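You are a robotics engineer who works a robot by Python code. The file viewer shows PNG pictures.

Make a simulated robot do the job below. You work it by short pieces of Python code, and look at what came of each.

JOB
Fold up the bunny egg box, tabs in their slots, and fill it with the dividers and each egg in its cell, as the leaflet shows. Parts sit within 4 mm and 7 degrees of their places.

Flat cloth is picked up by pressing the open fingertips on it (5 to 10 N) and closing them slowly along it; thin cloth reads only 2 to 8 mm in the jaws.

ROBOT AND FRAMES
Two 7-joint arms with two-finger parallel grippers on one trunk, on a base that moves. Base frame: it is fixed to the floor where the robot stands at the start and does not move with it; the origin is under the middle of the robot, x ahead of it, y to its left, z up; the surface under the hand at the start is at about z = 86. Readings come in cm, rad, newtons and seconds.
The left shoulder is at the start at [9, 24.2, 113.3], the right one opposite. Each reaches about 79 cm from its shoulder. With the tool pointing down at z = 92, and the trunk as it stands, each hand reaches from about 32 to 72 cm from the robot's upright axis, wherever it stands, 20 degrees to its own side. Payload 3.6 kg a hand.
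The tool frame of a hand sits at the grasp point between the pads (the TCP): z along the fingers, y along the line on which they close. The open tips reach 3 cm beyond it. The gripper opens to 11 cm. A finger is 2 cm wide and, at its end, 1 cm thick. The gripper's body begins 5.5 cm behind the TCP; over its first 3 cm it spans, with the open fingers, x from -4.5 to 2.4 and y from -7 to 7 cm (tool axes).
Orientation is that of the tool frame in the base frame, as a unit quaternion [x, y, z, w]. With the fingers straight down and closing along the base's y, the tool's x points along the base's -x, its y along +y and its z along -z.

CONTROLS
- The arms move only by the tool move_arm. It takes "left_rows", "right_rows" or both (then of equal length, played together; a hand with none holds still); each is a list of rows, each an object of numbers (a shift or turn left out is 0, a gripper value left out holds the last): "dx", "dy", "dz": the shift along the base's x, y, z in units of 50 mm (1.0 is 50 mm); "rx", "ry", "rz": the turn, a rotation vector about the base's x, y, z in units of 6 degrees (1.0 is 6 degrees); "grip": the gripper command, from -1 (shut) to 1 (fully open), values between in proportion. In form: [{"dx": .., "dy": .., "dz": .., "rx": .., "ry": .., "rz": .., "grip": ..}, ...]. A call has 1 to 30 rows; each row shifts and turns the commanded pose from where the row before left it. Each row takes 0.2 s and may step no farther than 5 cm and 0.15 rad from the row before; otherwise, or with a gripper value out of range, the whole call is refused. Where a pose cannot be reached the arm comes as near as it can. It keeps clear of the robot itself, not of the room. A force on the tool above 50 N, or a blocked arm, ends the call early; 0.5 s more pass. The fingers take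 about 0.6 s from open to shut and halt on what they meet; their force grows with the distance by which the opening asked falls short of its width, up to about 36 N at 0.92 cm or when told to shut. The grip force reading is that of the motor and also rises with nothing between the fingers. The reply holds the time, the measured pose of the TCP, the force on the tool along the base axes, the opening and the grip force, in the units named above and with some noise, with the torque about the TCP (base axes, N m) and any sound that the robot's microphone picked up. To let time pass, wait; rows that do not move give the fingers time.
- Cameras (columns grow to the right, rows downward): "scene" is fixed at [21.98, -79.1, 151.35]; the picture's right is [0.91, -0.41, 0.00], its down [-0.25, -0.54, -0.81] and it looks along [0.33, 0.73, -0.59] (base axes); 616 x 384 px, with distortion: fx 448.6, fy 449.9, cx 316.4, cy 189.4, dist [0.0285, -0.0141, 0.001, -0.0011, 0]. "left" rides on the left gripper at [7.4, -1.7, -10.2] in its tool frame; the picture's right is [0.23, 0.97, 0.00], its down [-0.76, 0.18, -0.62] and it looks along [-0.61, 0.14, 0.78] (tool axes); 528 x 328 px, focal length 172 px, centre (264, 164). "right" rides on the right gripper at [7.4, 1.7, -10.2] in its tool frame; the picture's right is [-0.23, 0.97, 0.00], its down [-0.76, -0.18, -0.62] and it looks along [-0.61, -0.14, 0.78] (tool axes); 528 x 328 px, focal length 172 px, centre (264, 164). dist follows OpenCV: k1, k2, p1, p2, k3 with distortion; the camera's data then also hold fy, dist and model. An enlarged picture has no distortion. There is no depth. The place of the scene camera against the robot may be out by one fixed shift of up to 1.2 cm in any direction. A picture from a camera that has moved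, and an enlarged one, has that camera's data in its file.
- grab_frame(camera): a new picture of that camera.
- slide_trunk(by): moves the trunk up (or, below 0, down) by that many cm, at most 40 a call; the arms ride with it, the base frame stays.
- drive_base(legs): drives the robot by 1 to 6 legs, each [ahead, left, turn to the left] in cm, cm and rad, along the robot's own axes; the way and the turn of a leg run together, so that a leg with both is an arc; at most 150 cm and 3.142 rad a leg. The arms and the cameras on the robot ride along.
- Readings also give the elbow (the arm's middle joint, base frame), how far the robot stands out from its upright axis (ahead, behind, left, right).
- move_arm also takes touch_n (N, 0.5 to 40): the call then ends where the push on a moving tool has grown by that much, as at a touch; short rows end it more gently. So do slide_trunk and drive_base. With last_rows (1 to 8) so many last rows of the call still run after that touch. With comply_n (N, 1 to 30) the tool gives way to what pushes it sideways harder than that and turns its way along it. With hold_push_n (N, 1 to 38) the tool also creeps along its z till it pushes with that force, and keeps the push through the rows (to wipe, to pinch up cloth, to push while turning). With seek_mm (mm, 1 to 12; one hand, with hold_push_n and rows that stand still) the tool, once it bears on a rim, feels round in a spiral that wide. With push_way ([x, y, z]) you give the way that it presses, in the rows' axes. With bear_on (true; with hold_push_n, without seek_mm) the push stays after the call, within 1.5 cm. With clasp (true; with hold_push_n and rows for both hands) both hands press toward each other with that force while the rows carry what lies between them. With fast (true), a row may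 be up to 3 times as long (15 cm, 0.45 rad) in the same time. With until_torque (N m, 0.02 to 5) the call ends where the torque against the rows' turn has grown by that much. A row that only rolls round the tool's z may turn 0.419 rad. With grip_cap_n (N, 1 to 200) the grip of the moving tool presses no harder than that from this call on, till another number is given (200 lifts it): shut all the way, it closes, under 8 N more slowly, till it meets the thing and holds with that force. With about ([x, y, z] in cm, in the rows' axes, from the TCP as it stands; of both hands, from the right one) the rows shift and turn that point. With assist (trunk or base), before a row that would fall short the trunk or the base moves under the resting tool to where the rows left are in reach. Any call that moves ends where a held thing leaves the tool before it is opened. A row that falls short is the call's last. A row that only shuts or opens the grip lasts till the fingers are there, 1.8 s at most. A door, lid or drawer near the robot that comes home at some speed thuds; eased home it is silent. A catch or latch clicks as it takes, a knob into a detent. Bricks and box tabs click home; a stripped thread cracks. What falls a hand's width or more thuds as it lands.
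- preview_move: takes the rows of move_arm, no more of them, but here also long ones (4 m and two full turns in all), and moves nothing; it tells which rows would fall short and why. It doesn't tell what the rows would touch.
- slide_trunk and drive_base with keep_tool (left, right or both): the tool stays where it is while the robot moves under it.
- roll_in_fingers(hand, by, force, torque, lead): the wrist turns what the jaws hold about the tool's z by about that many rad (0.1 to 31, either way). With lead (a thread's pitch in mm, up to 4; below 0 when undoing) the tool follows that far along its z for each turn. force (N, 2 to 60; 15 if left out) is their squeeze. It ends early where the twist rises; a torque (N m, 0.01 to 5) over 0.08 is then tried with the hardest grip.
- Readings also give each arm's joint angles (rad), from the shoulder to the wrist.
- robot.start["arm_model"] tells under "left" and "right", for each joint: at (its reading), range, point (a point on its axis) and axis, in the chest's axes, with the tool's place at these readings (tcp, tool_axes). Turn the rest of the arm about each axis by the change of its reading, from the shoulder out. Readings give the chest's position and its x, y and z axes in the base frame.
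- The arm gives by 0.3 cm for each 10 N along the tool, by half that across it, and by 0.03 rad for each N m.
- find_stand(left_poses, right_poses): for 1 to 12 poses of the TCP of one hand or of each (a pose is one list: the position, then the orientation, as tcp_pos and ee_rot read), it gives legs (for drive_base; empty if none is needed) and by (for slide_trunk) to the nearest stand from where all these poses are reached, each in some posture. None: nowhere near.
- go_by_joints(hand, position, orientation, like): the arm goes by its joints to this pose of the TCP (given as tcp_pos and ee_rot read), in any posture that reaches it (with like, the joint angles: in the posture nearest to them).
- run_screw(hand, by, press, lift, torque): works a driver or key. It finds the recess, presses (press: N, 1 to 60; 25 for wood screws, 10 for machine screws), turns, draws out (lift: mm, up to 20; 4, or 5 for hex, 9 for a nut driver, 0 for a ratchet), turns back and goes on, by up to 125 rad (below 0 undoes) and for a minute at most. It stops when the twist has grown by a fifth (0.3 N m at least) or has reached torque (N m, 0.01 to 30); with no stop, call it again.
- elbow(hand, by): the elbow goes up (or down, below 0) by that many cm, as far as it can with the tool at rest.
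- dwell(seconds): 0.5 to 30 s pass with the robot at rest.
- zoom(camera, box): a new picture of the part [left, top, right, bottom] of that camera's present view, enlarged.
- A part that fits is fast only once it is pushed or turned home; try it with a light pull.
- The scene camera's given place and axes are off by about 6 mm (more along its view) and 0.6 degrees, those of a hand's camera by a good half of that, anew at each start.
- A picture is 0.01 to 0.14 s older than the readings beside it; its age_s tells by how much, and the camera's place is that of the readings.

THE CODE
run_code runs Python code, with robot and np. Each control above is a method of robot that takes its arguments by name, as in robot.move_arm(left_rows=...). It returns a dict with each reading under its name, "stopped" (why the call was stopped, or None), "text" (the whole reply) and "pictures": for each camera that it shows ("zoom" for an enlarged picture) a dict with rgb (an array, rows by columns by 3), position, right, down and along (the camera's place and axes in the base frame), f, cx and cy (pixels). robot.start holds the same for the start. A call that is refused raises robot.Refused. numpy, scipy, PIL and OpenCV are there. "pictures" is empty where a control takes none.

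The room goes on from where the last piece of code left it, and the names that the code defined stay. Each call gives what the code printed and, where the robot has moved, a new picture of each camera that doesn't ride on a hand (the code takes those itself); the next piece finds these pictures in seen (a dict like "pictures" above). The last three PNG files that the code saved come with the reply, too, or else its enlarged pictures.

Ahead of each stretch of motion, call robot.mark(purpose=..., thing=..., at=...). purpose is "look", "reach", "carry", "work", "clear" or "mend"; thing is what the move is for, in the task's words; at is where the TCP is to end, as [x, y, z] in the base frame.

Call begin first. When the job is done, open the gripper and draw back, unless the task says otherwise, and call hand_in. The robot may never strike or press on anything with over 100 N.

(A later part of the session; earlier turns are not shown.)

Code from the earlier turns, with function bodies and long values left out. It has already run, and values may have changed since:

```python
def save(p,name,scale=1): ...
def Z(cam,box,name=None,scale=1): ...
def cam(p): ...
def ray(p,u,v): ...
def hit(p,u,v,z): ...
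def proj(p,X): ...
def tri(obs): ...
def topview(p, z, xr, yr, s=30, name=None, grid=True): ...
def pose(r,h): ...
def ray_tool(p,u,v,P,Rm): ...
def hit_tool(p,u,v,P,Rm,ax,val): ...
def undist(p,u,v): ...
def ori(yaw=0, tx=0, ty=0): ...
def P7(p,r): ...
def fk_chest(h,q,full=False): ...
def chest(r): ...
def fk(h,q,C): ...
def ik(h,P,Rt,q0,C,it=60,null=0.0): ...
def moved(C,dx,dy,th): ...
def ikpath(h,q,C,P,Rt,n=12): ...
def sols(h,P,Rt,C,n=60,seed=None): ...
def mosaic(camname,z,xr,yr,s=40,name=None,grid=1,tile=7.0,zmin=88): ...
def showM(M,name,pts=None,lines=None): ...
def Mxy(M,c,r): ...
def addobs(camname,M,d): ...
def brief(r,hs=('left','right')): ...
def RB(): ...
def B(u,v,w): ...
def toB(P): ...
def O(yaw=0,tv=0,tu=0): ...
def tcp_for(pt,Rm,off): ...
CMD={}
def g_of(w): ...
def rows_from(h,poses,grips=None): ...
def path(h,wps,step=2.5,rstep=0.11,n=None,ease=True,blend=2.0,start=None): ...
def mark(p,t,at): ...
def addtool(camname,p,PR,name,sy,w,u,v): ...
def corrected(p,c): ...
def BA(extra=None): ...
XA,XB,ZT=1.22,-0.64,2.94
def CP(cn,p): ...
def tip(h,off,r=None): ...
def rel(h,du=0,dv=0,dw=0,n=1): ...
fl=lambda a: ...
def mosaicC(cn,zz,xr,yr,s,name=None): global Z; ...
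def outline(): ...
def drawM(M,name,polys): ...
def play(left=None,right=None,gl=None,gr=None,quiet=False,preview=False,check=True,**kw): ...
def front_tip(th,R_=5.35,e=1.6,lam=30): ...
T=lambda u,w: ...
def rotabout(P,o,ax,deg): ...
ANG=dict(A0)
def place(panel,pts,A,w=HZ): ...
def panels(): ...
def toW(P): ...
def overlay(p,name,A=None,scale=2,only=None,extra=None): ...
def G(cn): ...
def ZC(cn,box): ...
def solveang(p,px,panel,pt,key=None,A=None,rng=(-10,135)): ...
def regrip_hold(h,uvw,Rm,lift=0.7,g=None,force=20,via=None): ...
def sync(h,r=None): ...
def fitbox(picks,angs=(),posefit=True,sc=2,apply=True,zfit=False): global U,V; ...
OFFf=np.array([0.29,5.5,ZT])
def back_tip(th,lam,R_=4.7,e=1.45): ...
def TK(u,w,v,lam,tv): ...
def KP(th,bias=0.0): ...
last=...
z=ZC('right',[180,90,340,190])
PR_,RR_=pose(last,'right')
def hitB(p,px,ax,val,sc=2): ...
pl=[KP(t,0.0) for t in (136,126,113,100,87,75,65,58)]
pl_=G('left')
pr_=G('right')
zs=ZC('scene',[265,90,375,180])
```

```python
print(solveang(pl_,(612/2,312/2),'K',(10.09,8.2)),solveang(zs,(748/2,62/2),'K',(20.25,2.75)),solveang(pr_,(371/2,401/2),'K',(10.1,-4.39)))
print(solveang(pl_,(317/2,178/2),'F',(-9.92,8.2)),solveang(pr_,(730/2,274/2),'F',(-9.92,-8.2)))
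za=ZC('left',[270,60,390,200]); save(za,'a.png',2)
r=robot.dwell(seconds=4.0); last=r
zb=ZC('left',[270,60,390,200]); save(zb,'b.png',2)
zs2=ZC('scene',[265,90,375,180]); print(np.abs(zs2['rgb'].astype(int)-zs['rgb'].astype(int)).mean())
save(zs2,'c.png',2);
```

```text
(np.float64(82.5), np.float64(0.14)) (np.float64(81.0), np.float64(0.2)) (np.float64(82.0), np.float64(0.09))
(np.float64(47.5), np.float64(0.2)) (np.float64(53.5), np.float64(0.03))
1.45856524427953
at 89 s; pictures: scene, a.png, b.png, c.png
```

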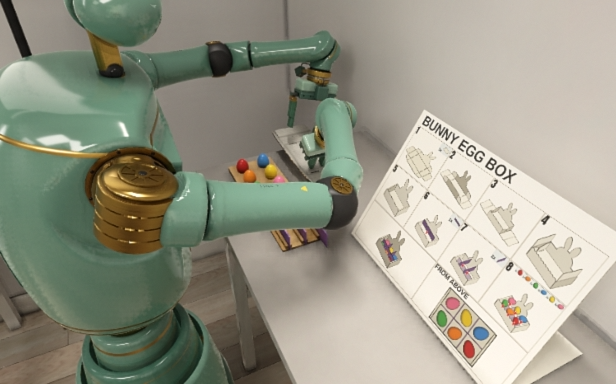

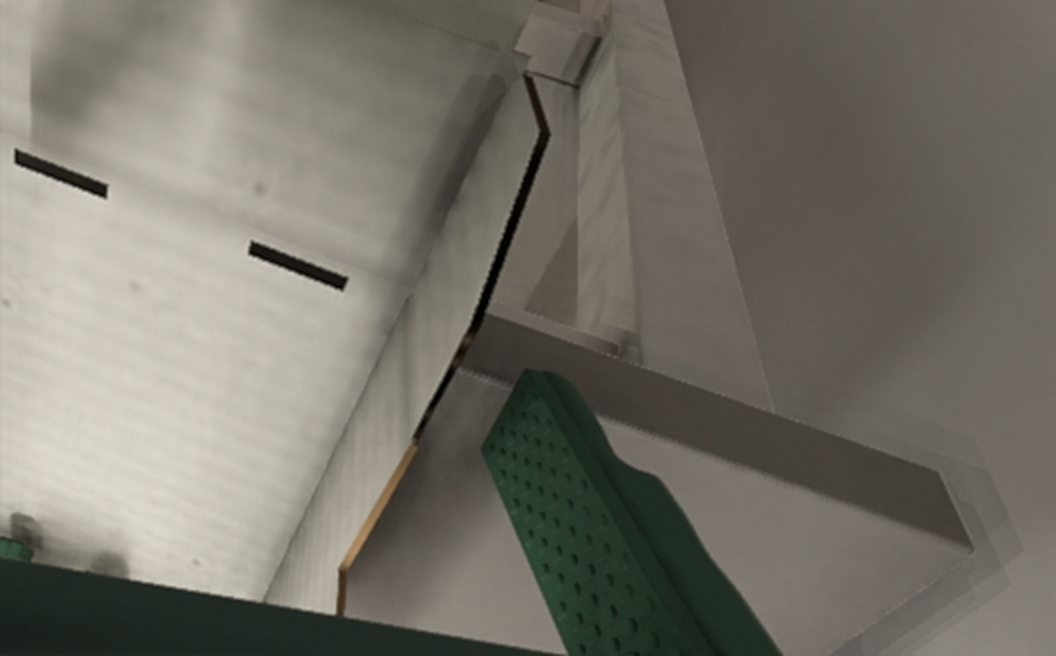

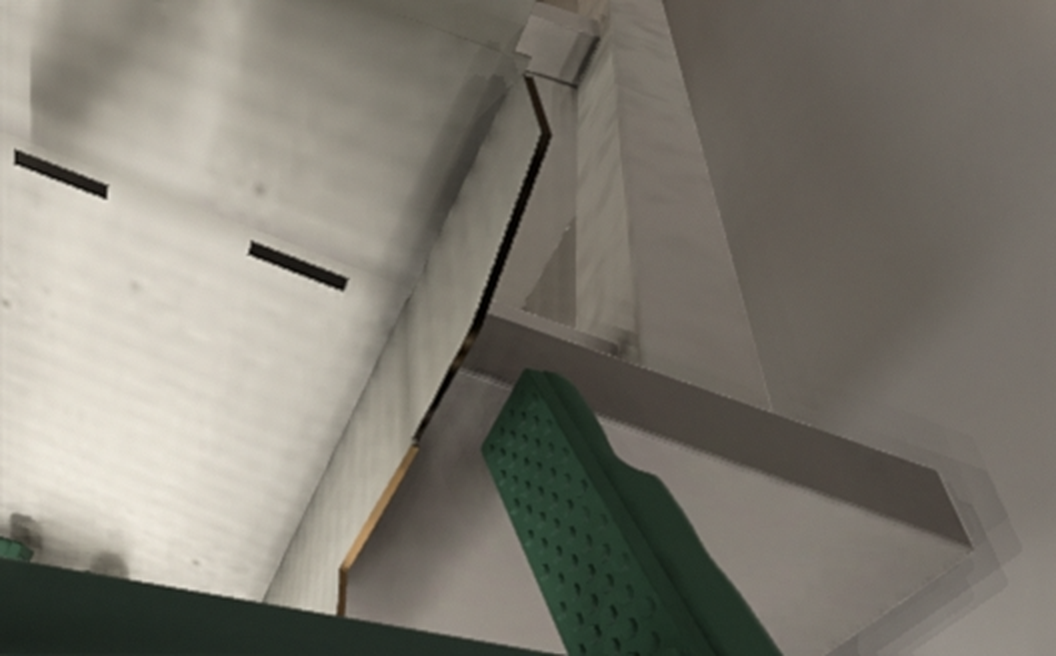

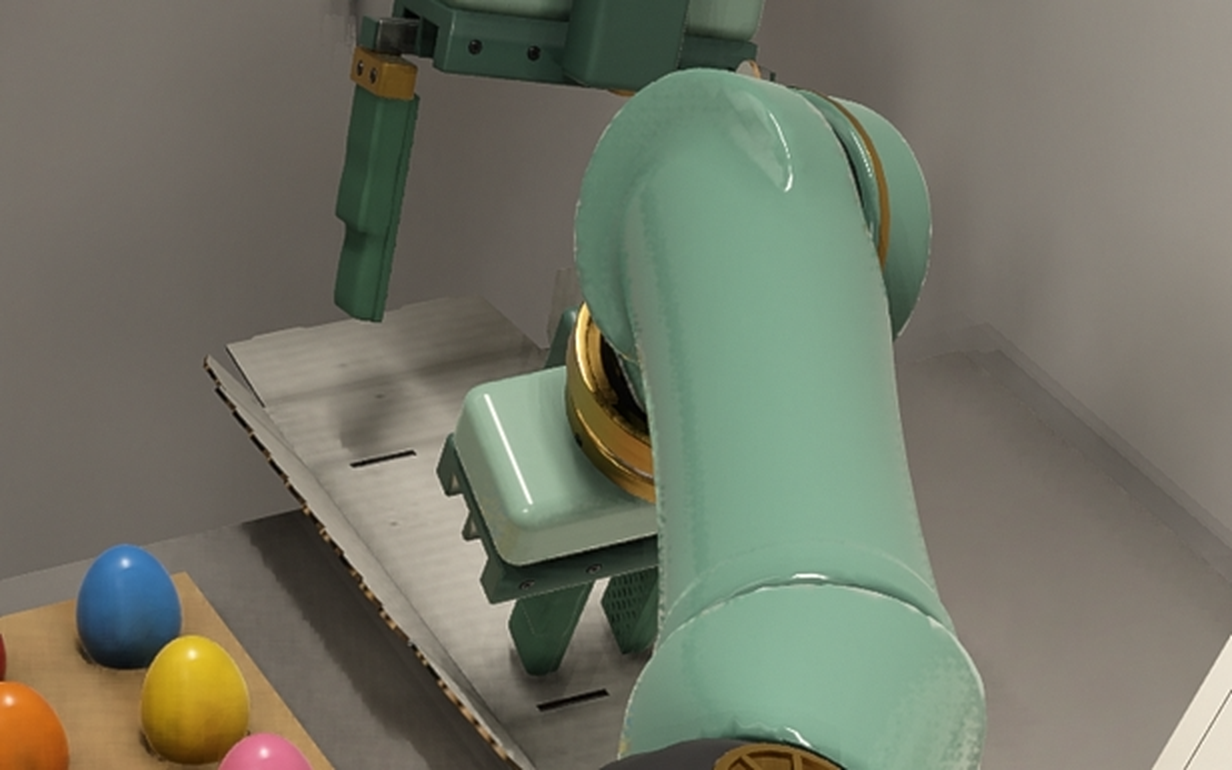

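```python
ANG['K']=82; ANG['F']=52
def regrip_hold(h,uvw,Rm,lift=0.6,g=None,force=20,via=None):
    sync(h); P,R0=CMD[h]; Pm=pose(last,h)[0]; Pt=tcp_for(B(*uvw),Rm,[XA,0,ZT])
    mark('reach','base of the box (to hold it down)',Pt)
    up=[(0.5*(P+Pm),R0),(Pm+[0,0,0.15],R0),(Pm+[0,0,lift],R0)]
    ps=up+path(h,(via or [])+[(Pt+[0,0,lift],Rm)],step=1.5,blend=0.6,start=up[-1])+[(Pt+[0,0,0.25],Rm)]
    play(**{h:ps,'g'+h[0]:None if g is None else [None]*3+[g_of(g)]},quiet=True)
    mark('work','base of the box (hold it down)',Pt)
    r=play(**{h:[CMD[h]]*5},hold_push_n=force,push_way=[0,0,-1],bear_on=True); print(tip(h,[XA,0,ZT]))
regrip_hold('right',(0.9,-6.4,0.17),O(90,-30),g=1.2,force=25)
wF=2.5; OFFn=np.array([0.29,-wF/2,ZT]); RF=O(-90,0,-30); vF=4.5
T=lambda u,w:(tcp_for(B(u,vF,w),RF,OFFn),RF)
sync('left'); P,Rm=CMD['left']
a=front_tip(44)
pl=path('left',[(P+[0,0.6,3.6],Rm),(T(-5,7.2)[0]+[0,3,0],O(-90,4,-8)),T(a[0]-1.6,5.2),T(a[0]-0.1,a[1]+0.2)],step=1.8,blend=1.2)
mark('reach','front wall of the box',pl[-1][0])
r=play(left=pl,gl=[None]*4+[g_of(wF)]); print(tip('left',OFFn))
overlay(G('left'),'a.png'); overlay(G('right'),'b.png')
```

```text
t=92.2 stopped=None
 left: p=[68.7, 27.2, 92.81] q=[0.698, 0.698, -0.155, -0.039] F=[0.1, -0.5, 0.4] M=[0.01, 0.02, 0.02] w=10.97 gf=0.0
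 right: p=[66.29, 11.84, 89.27] q=[-0.674, 0.691, 0.182, 0.188] F=[0.2, -1.0, 26.6] M=[0.18, 0.01, 0.07] w=1.2 gf=0.1 
 right joints allow a turn about the tool's z of: [3.665, -2.793]
[ 0.87062185 -6.4329257   0.14635447]
t=96.1 stopped=None
 left: p=[56.64, 23.08, 91.8] q=[0.69, 0.677, 0.181, 0.182] F=[-0.3, -0.1, -0.2] M=[0.01, 0.0, 0.04] w=2.48 gf=0.1
 right: p=[66.29, 11.84, 89.27] q=[-0.674, 0.691, 0.182, 0.188] F=[-0.3, 0.0, 26.1] M=[0.12, 0.04, 0.01] w=1.2 gf=0.2 
 left joints allow a turn about the tool's z of: [3.142, -2.793]
[-8.62924576  4.48898448  2.65815618]
at 96 s; pictures: scene, a.png, b.png
```

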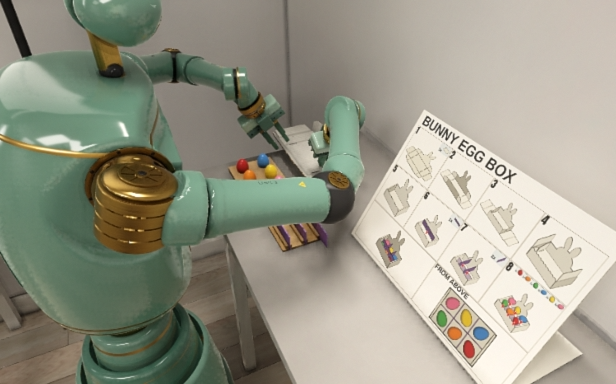

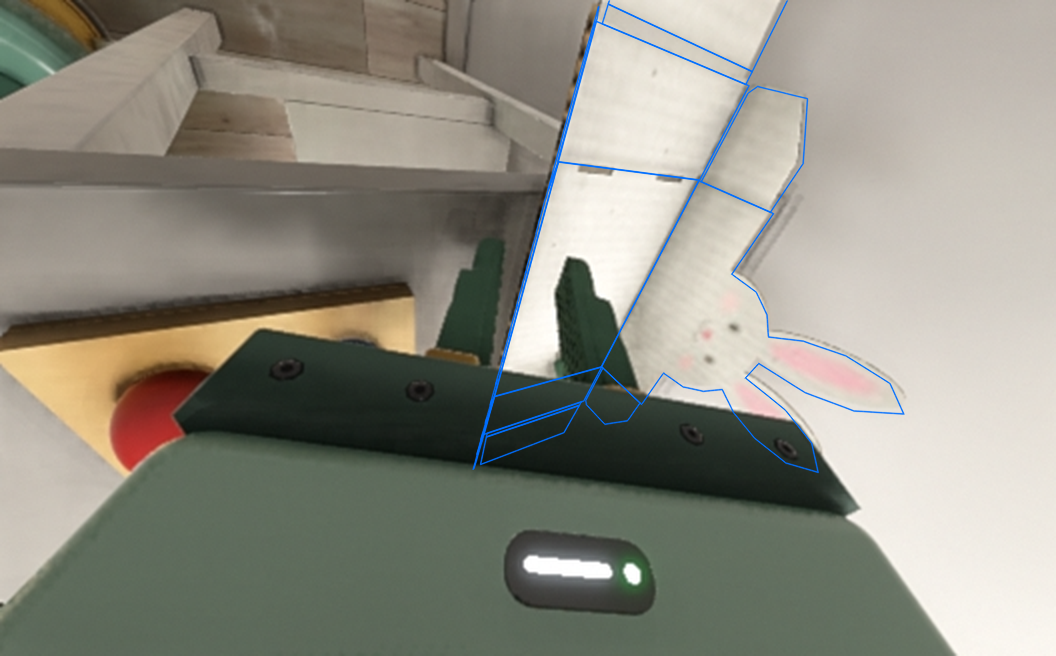

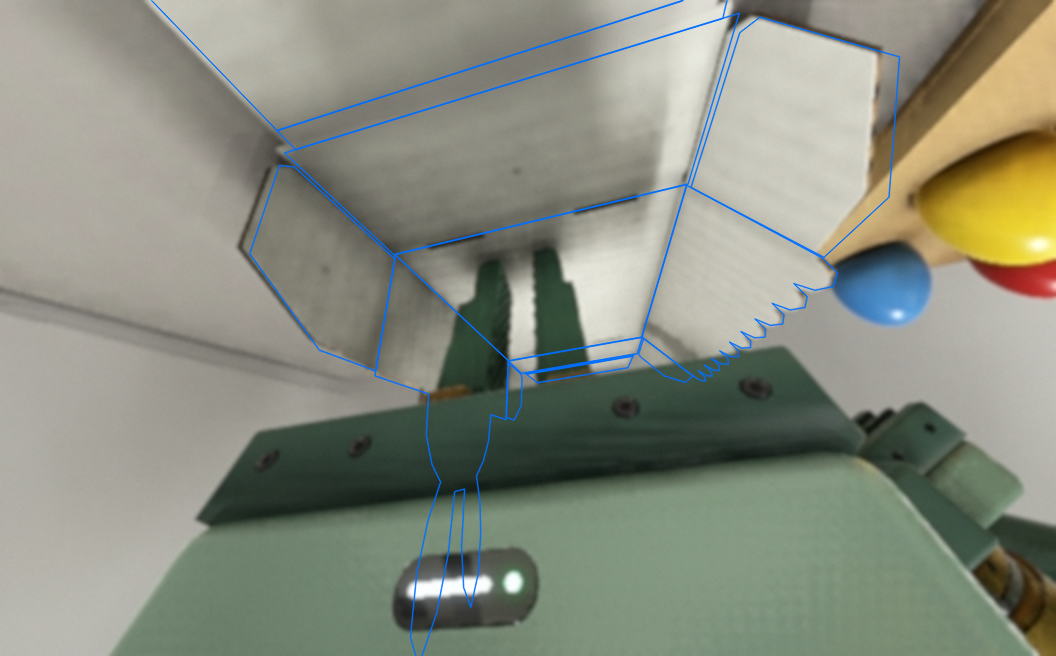

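```python
pl=[T(*(front_tip(t))) for t in (53,65,80,96,111,123,132,138,141)]
mark('work','front wall (overfold so that it stays up)',pl[-1][0])
r=play(left=pl,touch_n=7); print(tip('left',OFFn))
ANG['F']=139; pa=G('left'); overlay(pa,'a.png')
r=robot.dwell(seconds=2); print(r['left_contact_force'],r['left_moment'],r['left_finger_force'])
r=robot.dwell(seconds=16); print(r['left_contact_force'],r['left_moment'],r['left_finger_force'])
r=robot.dwell(seconds=2); print(r['left_contact_force'],r['left_moment'],r['left_finger_force']); last=r
sync('left')
pl=[T(*(front_tip(t))) for t in (133,118,100,83,70,66)]
mark('clear','front wall',pl[-1][0])
r=play(left=pl); print(tip('left',OFFn))
ANG['F']=88; pb=G('left'); overlay(pb,'b.png'); pc=G('right'); overlay(pc,'c.png')
```

```text
t=99.4 stopped=None
 left: p=[62.52, 23.09, 91.93] q=[0.69, 0.677, 0.181, 0.181] F=[-4.1, -0.3, 3.3] M=[0.01, 0.05, 0.05] w=2.49 gf=0.6
 right: p=[66.29, 11.84, 89.27] q=[-0.674, 0.691, 0.181, 0.188] F=[0.8, -0.1, 25.9] M=[0.16, -0.03, 0.02] w=1.2 gf=0.1 
 left joints allow a turn about the tool's z of: [3.142, -2.967]
[-2.75500852  4.61629112  2.78805523]
[-2.6, 1.5, 4.7] [0.03, 0.07, -0.02] 0.5
[-2.0, 1.3, 3.1] [0.0, 0.06, -0.01] 0.0
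[-1.7, 0.5, 3.0] [0.03, -0.01, 0.0] 0.1
t=120.9 stopped=None
 left: p=[58.3, 23.0, 92.43] q=[0.688, 0.678, 0.18, 0.187] F=[-0.2, 0.4, -0.3] M=[0.02, 0.02, -0.03] w=2.47 gf=0.0
 right: p=[66.31, 11.83, 89.27] q=[-0.672, 0.693, 0.181, 0.189] F=[0.9, -0.9, 24.3] M=[0.15, 0.05, -0.06] w=1.2 gf=0.1 
 left joints allow a turn about the tool's z of: [3.142, -2.793]
[-6.9497661   4.41232382  3.28777323]
at 121 s; pictures: scene, a.png, b.png, c.png
```

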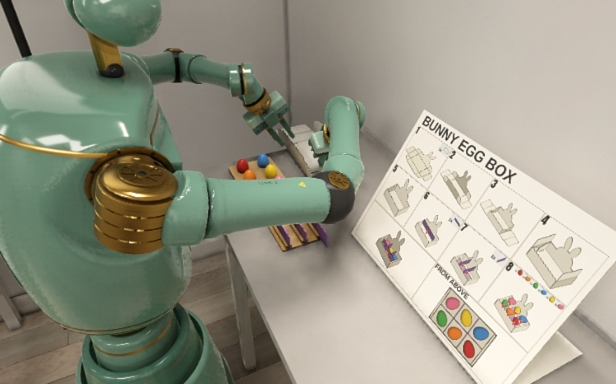

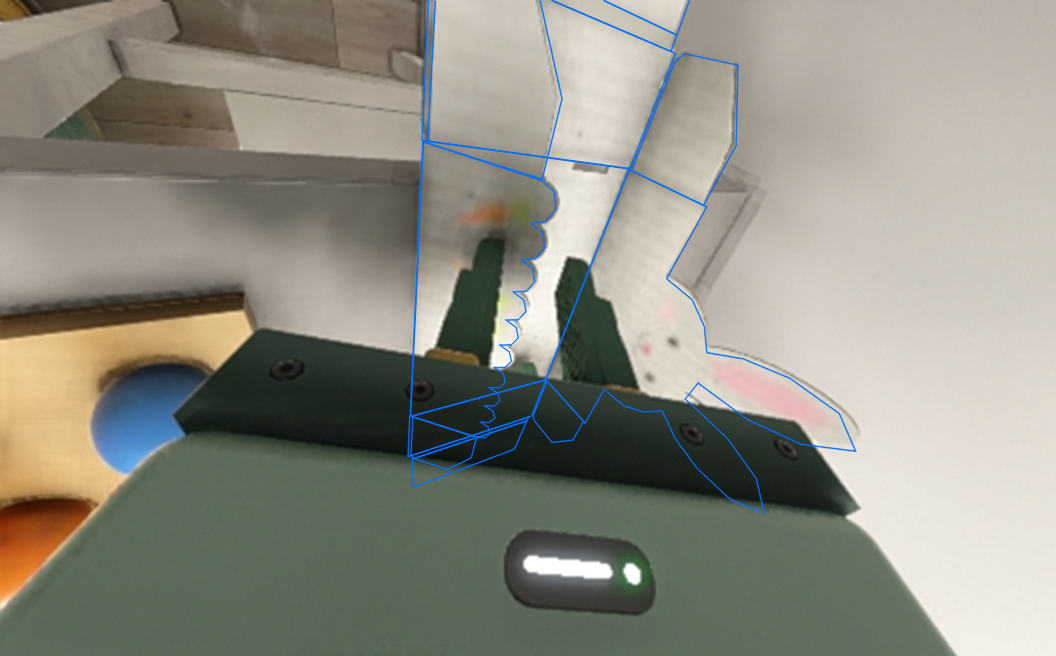

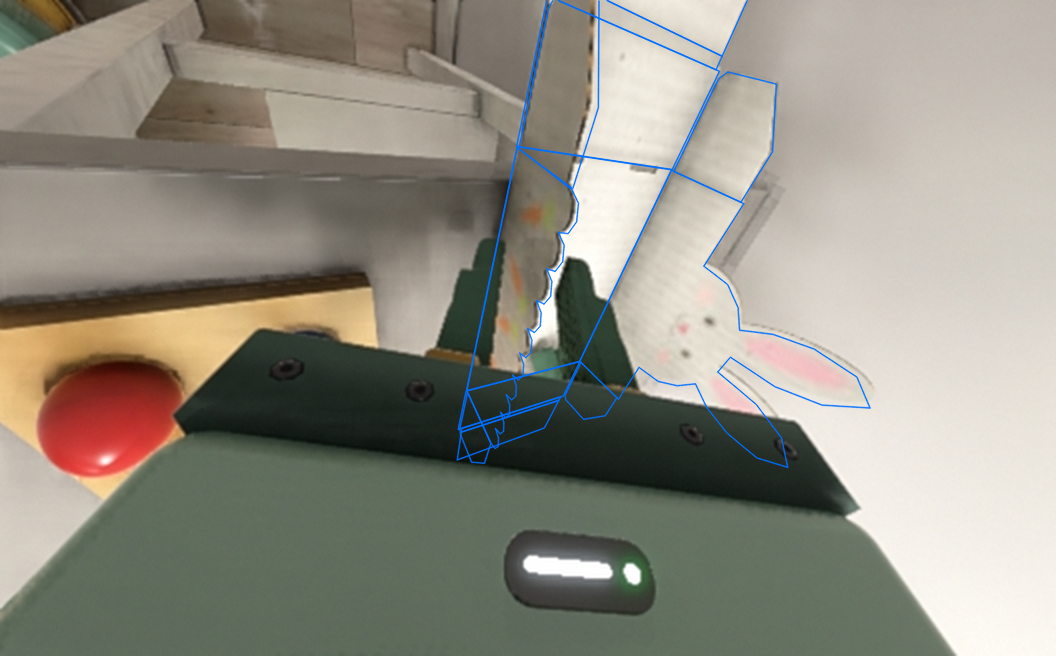

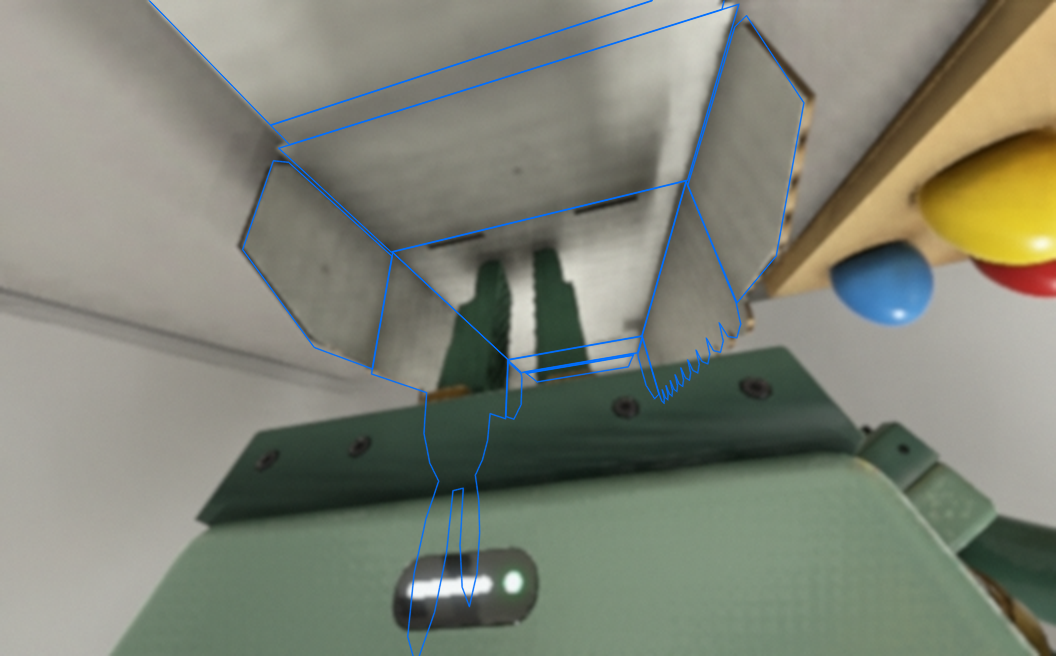

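```python
print(solveang(pb,(570/2,185/2),'F',(-9.92,8.2)),solveang(pc,(746/2,301/2),'F',(-9.92,-8.2)))
ANG['F']=85; ANG['K']=81
regrip_hold('right',(-0.7,-6.4,0.17),O(90,-30),force=25)
OFFf=np.array([0.29,wF/2,ZT])
sync('left'); P,Rm=CMD['left']
a=back_tip(72,5)
pl=path('left',[(P+[-0.3,0,3.4],Rm),TK(2,7.2,6.8,0,12),TK(a[0]+0.3,6.2,6.8,5,18),TK(a[0],a[1],6.8,5,18)],step=1.8,blend=1.2)
mark('reach','bunny wall of the box',pl[-1][0])
r=play(left=pl,quiet=True); print(tip('left',OFFf))
pl=[TK(*back_tip(t,5),6.8,5,18) for t in (80,91,104,116,126,134,139,142)]
mark('work','bunny wall (overfold so that it stays up)',pl[-1][0])
r=play(left=pl,touch_n=6); print(tip('left',OFFf))
ANG['K']=140; pa=G('left'); overlay(pa,'a.png')
r=robot.dwell(seconds=28); print(r['left_contact_force'],r['left_moment'],r['left_finger_force']); last=r
sync('left')
pl=[TK(*back_tip(t,5),6.8,5,18) for t in (134,120,104,88,76,72)]
mark('clear','bunny wall',pl[-1][0])
r=play(left=pl); print(tip('left',OFFf))
ANG['K']=87; pb=G('left'); overlay(pb,'b.png'); pc=G('right'); overlay(pc,'c.png')
```

```text
(np.float64(87.0), np.float64(0.08)) (np.float64(84.5), np.float64(0.04))
t=123.8 stopped=None
 left: p=[58.22, 23.03, 92.49] q=[0.688, 0.678, 0.18, 0.187] F=[0.4, -0.7, -0.5] M=[-0.04, 0.0, 0.0] w=2.47 gf=0.2
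 right: p=[64.66, 11.64, 89.31] q=[-0.675, 0.691, 0.181, 0.183] F=[0.6, -3.0, 25.8] M=[0.09, -0.02, 0.03] w=1.28 gf=0.1 
 right joints allow a turn about the tool's z of: [3.665, -2.967]
[-0.77230819 -6.69131121  0.18275778]
[6.9363095  6.7710964  3.27007443]
t=129.7 stopped=None
 left: p=[67.91, 26.1, 91.36] q=[0.701, 0.695, -0.141, 0.083] F=[3.2, 0.4, 3.4] M=[-0.01, -0.18, 0.03] w=2.51 gf=1.4
 right: p=[64.65, 11.65, 89.31] q=[-0.676, 0.691, 0.182, 0.183] F=[-0.8, -1.9, 24.7] M=[0.13, -0.03, -0.03] w=1.28 gf=0.0 
 left joints allow a turn about the tool's z of: [3.142, -4.014]
[3.22324742 6.77467479 2.41713183]
[0.3, 1.2, 3.2] [0.03, -0.08, -0.01] 0.2
t=159.7 stopped=None
 left: p=[71.56, 26.09, 92.05] q=[0.701, 0.694, -0.143, 0.078] F=[-0.8, 0.8, 0.7] M=[-0.02, -0.02, -0.01] w=2.48 gf=0.2
 right: p=[64.63, 11.68, 89.31] q=[-0.676, 0.691, 0.182, 0.183] F=[-0.5, -1.7, 23.6] M=[0.14, -0.02, 0.0] w=1.28 gf=0.1 
 left joints allow a turn about the tool's z of: [2.967, -3.84]
[6.84196774 6.84281072 3.09504721]
at 160 s; pictures: scene, a.png, b.png, c.png
```

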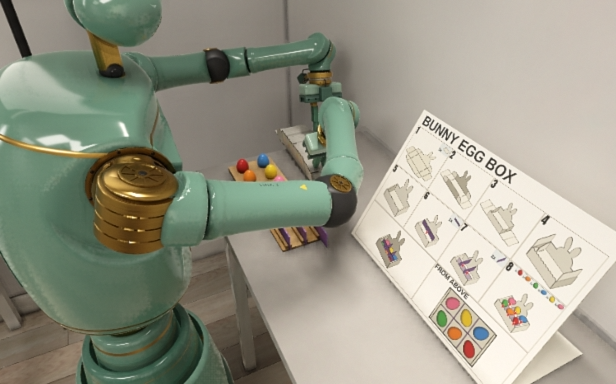

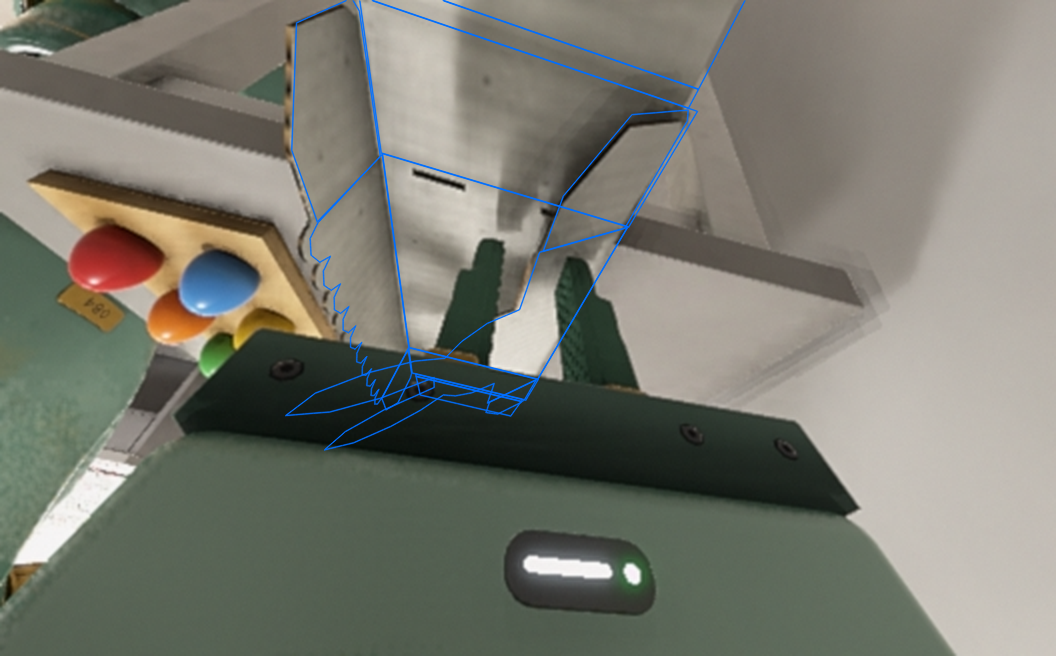

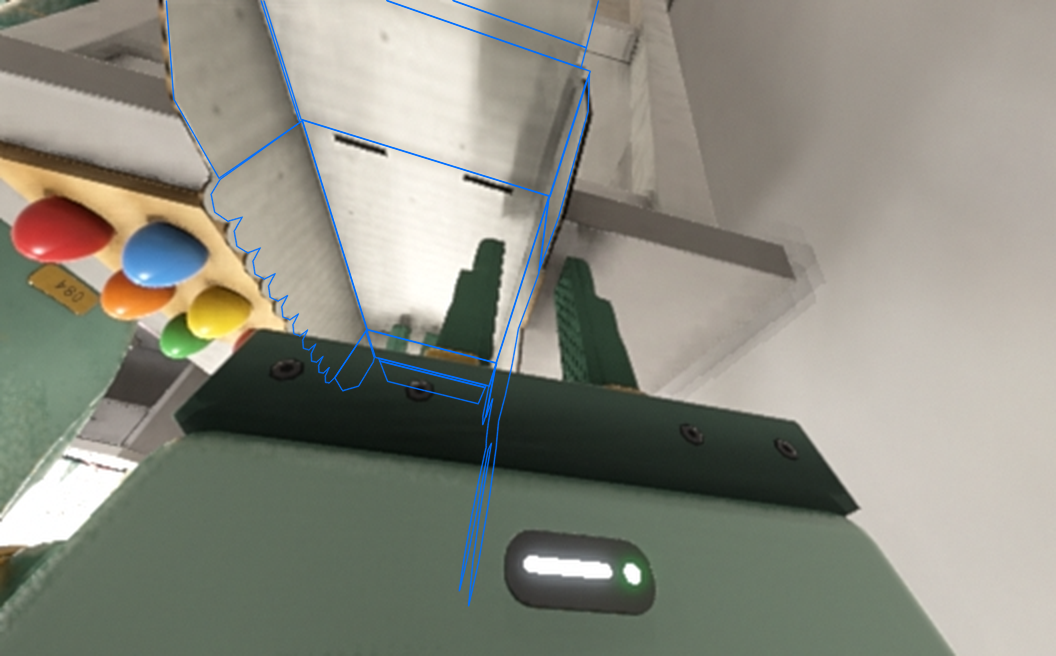

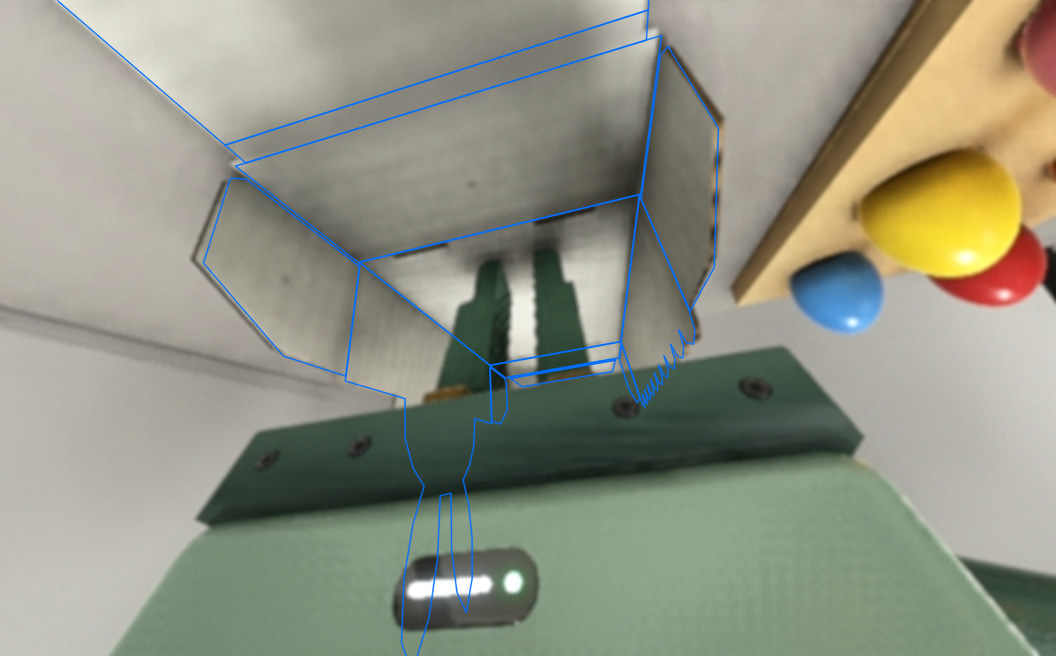

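```python
ANG['K']=85; ANG['F']=85
Rm=O(-90,18,5); Pt=tcp_for(B(5.38+2.4*np.tan(np.radians(5)),6.8,2.5),Rm,[.29,0,ZT])
mark('reach','bunny wall (pinch it to hold the box)',Pt)
r=play(left=[(0.5*(CMD['left'][0]+Pt),Rm),(Pt,Rm),(Pt,Rm),(Pt,Rm),(Pt,Rm)],gl=[None,-1])
def TP(h,u,v,w,lam=0,tv=0,fy=0,yaw=None):
    """pose with the fingertip point at (u,v,w); fy: offset along +u of that point from the jaws' middle"""
    Rm=O((-90 if h=='left' else 90) if yaw is None else yaw,tv,lam)
    return (tcp_for(B(u,v,w),Rm,[.29,fy if h=='left' else -fy,ZT]),Rm)
sync('right'); P,R0=CMD['right']; Pm=pose(last,'right')[0]
up=[(0.5*(P+Pm),R0),(Pm+[0,0,0.3],R0),(Pm+[0,-0.3,1.6],R0)]
pr=up+path('right',[TP('right',-1.2,-9.5,6.5,-8,-15),TP('right',-6.7,-11.65,5.6,-20,-6,-5.5),TP('right',-6.6,-11.65,2.0,-20,-6,-5.5)],step=1.6,blend=1.0,start=up[-1])
g=[None]*6+[g_of(5),g_of(9),1.0]
print(len(pr),[toB(p[0]+p[1].apply([.29,0,ZT])).round(1) for p in pr[4:11]])
mark('reach','right corner flaps',pr[-1][0])
r=play(right=pr,gr=g); print(tip('right',[.29,5.5,ZT]),tip('right',[.29,-5.5,ZT]))
overlay(G('right'),'a.png'); overlay(G('left'),'b.png')
```

```text
t=160.8 stopped=None
 left: p=[71.51, 26.05, 91.62] q=[0.7, 0.695, -0.142, 0.077] F=[-1.6, 0.8, 9.6] M=[0.08, 0.2, 0.03] w=0.11 gf=36.2
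 right: p=[64.63, 11.68, 89.3] q=[-0.675, 0.691, 0.182, 0.184] F=[0.8, -1.7, 24.1] M=[0.13, -0.09, -0.02] w=1.28 gf=0.2 
 left joints allow a turn about the tool's z of: [2.967, -3.84]
14 [array([-0.9, -7.3,  3.6]), array([-1. , -8. ,  4.6]), array([-1.1, -8.9,  5.7]), array([-1.2, -9.7,  6.6]), array([ -1.4, -10.5,   6.9]), array([ -1.5, -11.3,   7.3]), array([ -1.5, -11.6,   6.8])]
t=164.1 stopped=None
 left: p=[71.79, 26.41, 91.68] q=[0.695, 0.7, -0.141, 0.082] F=[3.1, 3.0, 10.2] M=[-0.08, -0.1, 0.24] w=0.07 gf=35.8
 right: p=[63.19, 6.91, 92.0] q=[0.7, -0.695, 0.086, -0.143] F=[0.0, -1.5, 1.3] M=[-0.02, 0.09, 0.02] w=11.01 gf=0.1 
 right joints allow a turn about the tool's z of: [2.443, -3.491]
[ -6.41003614 -11.95397643   1.47383736] [  4.01270101 -11.82066185   4.98792011]
at 164 s; pictures: scene, a.png, b.png
```

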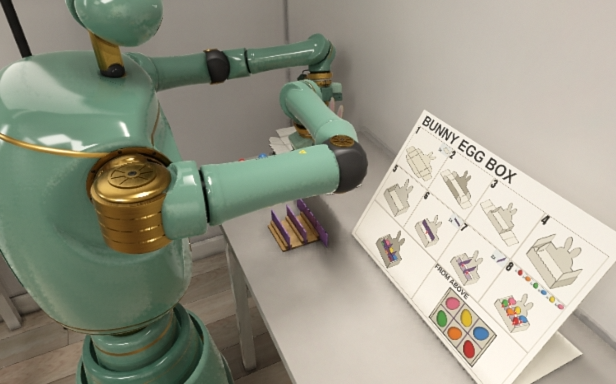

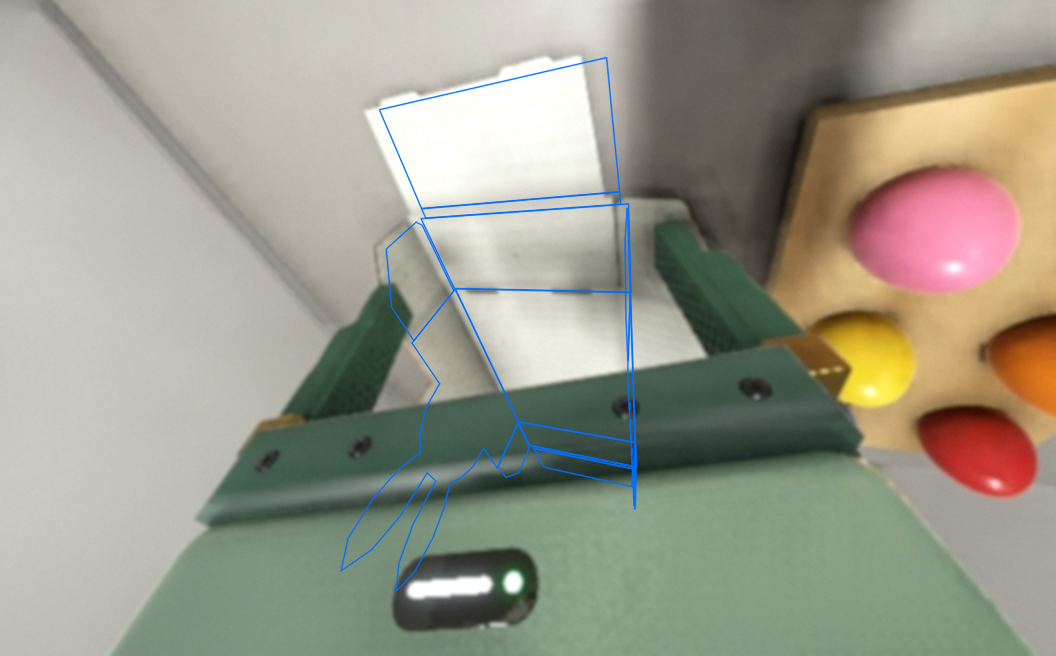

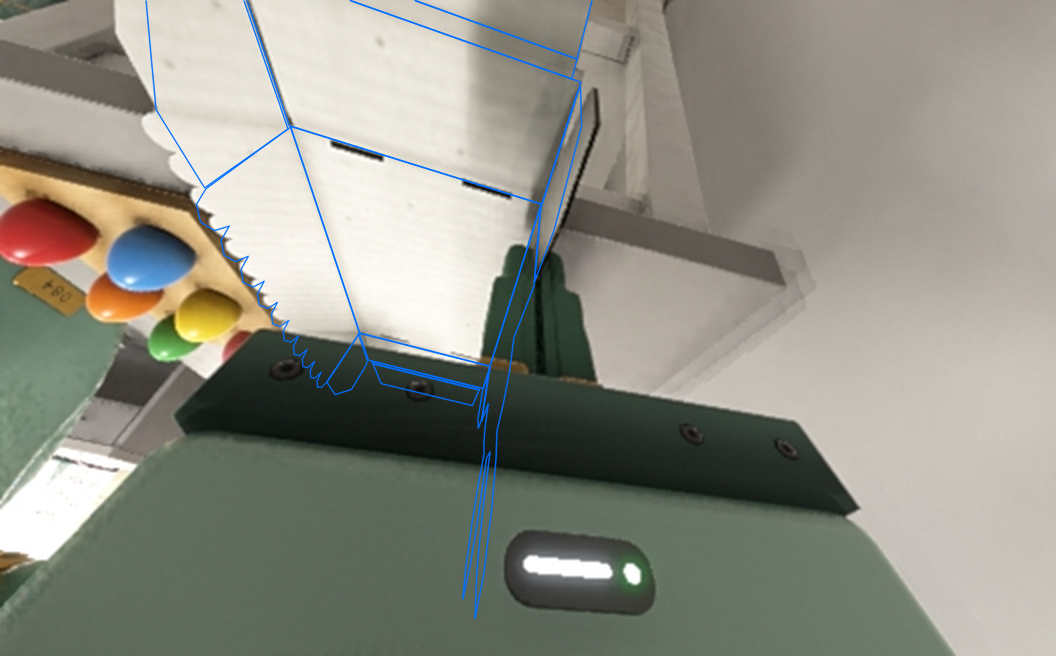

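```python
sync('right'); P,R0=CMD['right']
pr=path('right',[(P+[0.8,0,4.6],R0)],step=1.6)
mark('mend','right corner flaps',pr[-1][0])
r=play(right=pr); print(tip('right',[.29,5.5,ZT]),tip('right',[.29,-5.5,ZT]))
pa=G('right'); overlay(pa,'a.png'); pb=G('left'); overlay(pb,'b.png')
```

```text
t=166.2 stopped=None
 left: p=[71.6, 26.05, 91.61] q=[0.701, 0.694, -0.143, 0.08] F=[1.3, 0.7, 10.1] M=[0.01, -0.02, 0.0] w=0.1 gf=36.1
 right: p=[63.61, 6.86, 96.81] q=[0.697, -0.695, 0.091, -0.15] F=[-0.3, 0.4, 0.0] M=[-0.02, 0.01, -0.01] w=11.01 gf=0.0 
 right joints allow a turn about the tool's z of: [2.618, -3.491]
[ -5.91066749 -11.95877885   6.21091964] [  4.45065773 -11.88568788   9.90383142]
at 166 s; pictures: scene, a.png, b.png
```

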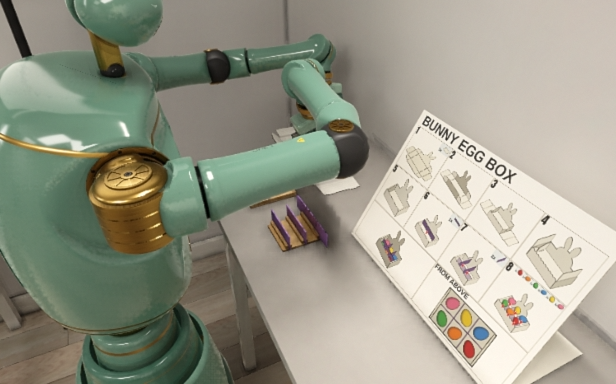

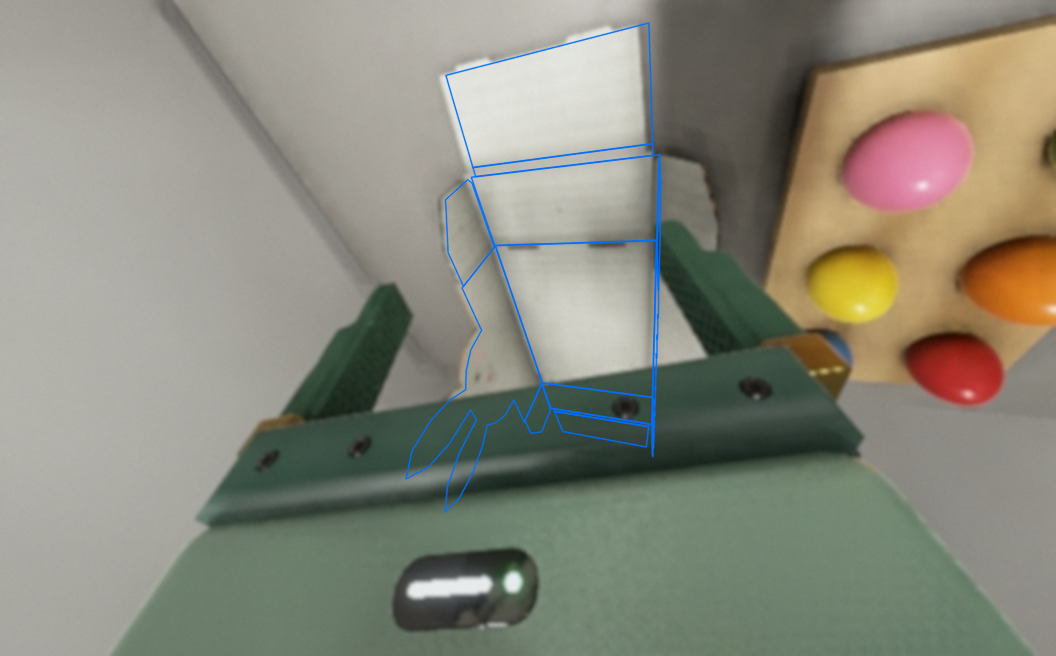

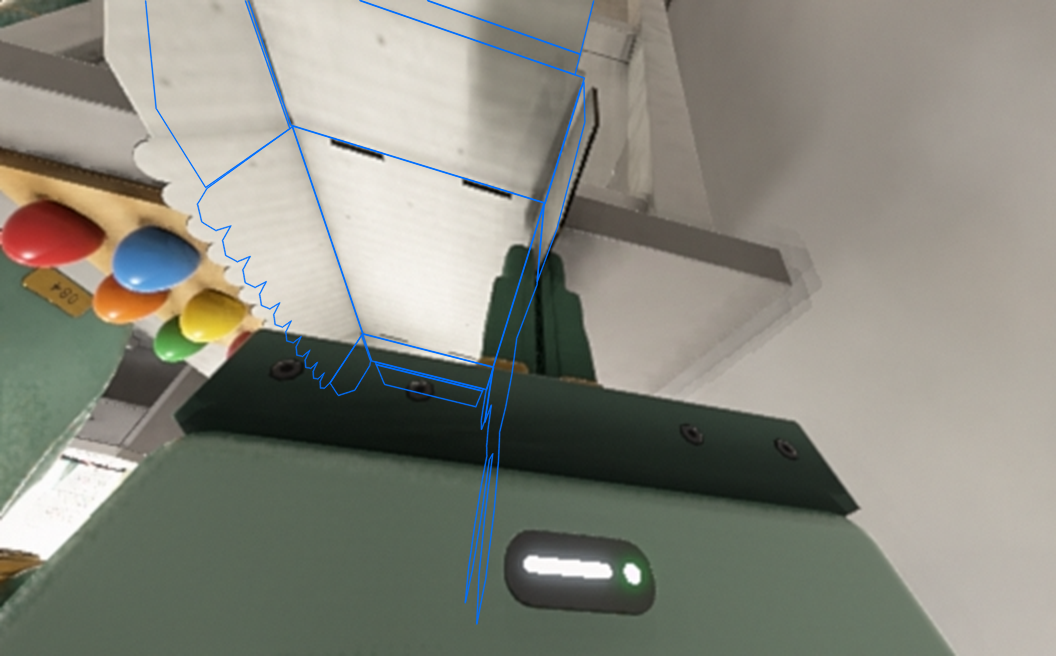

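```python
fitbox([(pb,(357,150),'B',(-2.85,7.975)),(pb,(487,189),'B',(2.85,7.975)),(pa,(523,247),'B',(2.85,-7.975)),(pa,(607,244),'B',(-2.85,-7.975)),(pa,(440,75),'R3',(4.87,-18.21)),(pa,(638,27),'R3',(-4.87,-18.21)),(pb,(143,140),'F',(-9.92,8.2))],('F',))
sync('right'); P,R0=CMD['right']
TF=lambda u,w,v=-2:TP('right',u,v,w,-30,0,-1.25)
a=front_tip(ANG['F']-10)
pr=path('right',[TP('right',-9.0,-6,7.3,-26,-3,-2.5),TF(a[0]-2.0,6.2)],step=1.8,blend=1.2)
mark('mend','front wall of the box',TF(*a)[0])
r=play(right=pr,gr=g_of(2.5),quiet=True); print(tip('right',[.29,1.25,ZT]))
r=play(right=path('right',[TF(a[0]-0.1,a[1]+0.2)],step=1.3),touch_n=4); print(tip('right',[.29,1.25,ZT]))
overlay(G('right'),'a.png'); overlay(G('left'),'b.png')
```

```text
box [65.72 18.72] -0.43 {'F': np.float64(41.1)} err [0.11 0.1  0.17 0.13 0.15 0.11 0.15]
[-11.1125286   -1.98140795   5.96264875]
t=171.3 stopped=None
 left: p=[71.56, 26.08, 91.62] q=[0.701, 0.694, -0.144, 0.079] F=[1.4, -0.6, 10.0] M=[-0.03, 0.03, -0.01] w=0.1 gf=35.7
 right: p=[55.99, 17.2, 90.56] q=[-0.678, 0.687, -0.188, 0.182] F=[0.0, 0.5, 0.8] M=[-0.01, 0.03, 0.01] w=2.44 gf=0.0 
 right joints allow a turn about the tool's z of: [2.094, -3.84]
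[-9.31310546 -1.89788339  1.42264875]
at 171 s; pictures: scene, a.png, b.png
```

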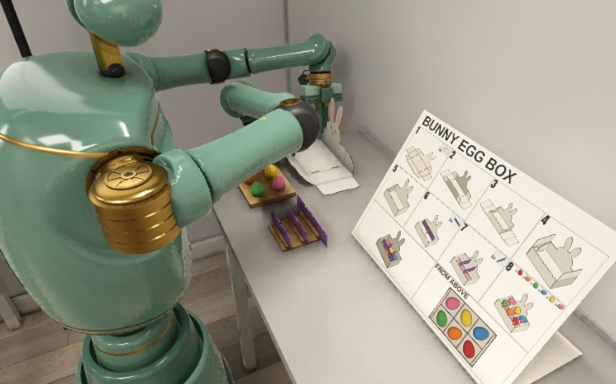

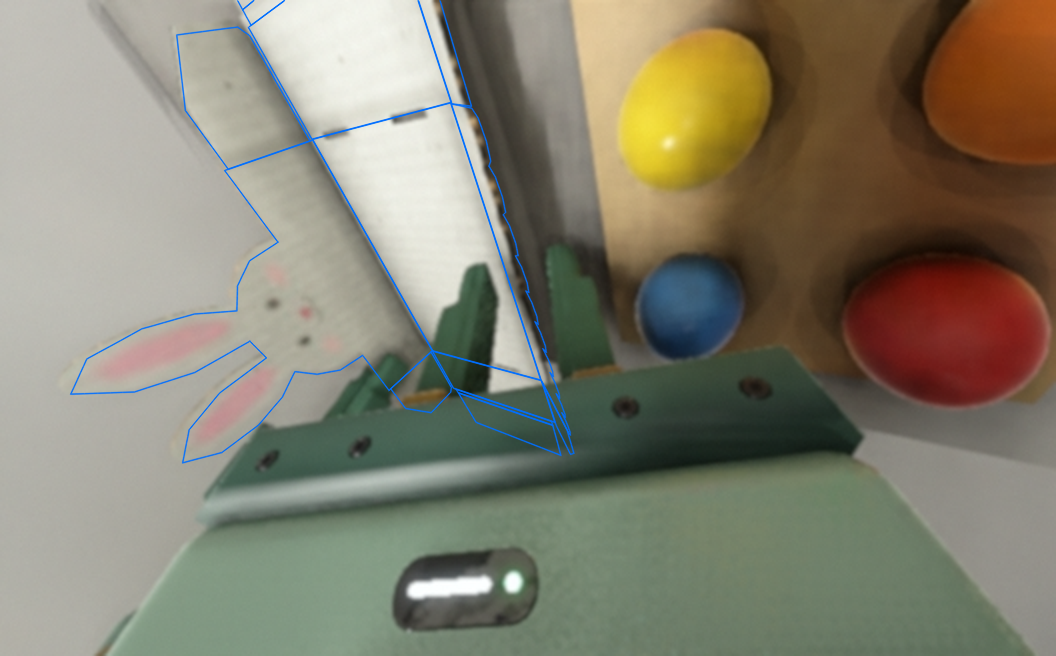

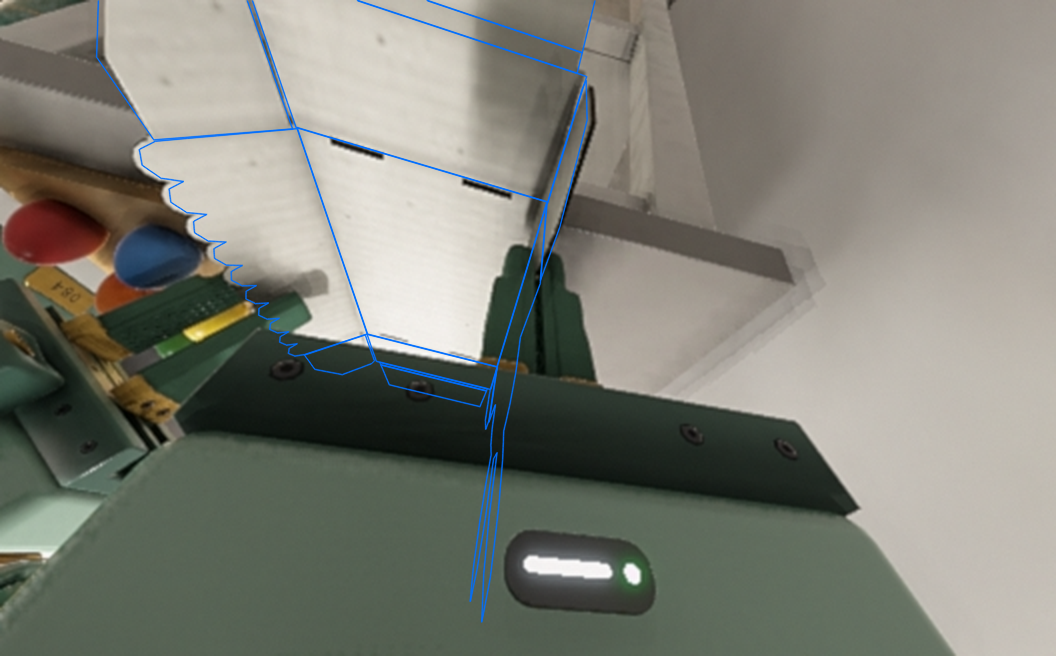

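```python
pr=[TF(*(front_tip(t))) for t in (38,47,58,71,86,101,114,125,133,139,142)]
mark('mend','front wall (overfold so that it stays up)',pr[-1][0])
r=play(right=pr,touch_n=7); print(tip('right',[.29,1.25,ZT]))
ANG['F']=139; overlay(G('right'),'a.png'); overlay(G('left'),'b.png')
```

```text
t=175.1 stopped=None
 left: p=[71.59, 26.09, 91.63] q=[0.699, 0.697, -0.143, 0.08] F=[3.6, 0.3, 8.9] M=[0.0, -0.04, 0.19] w=0.1 gf=36.4
 right: p=[62.69, 17.27, 91.61] q=[-0.68, 0.687, -0.185, 0.18] F=[-3.9, -1.4, 2.6] M=[-0.03, 0.11, 0.01] w=2.5 gf=0.3 
 right joints allow a turn about the tool's z of: [2.443, -3.491]
[-2.63685919 -1.77434592  2.46948783]
at 175 s; pictures: scene, a.png, b.png
```

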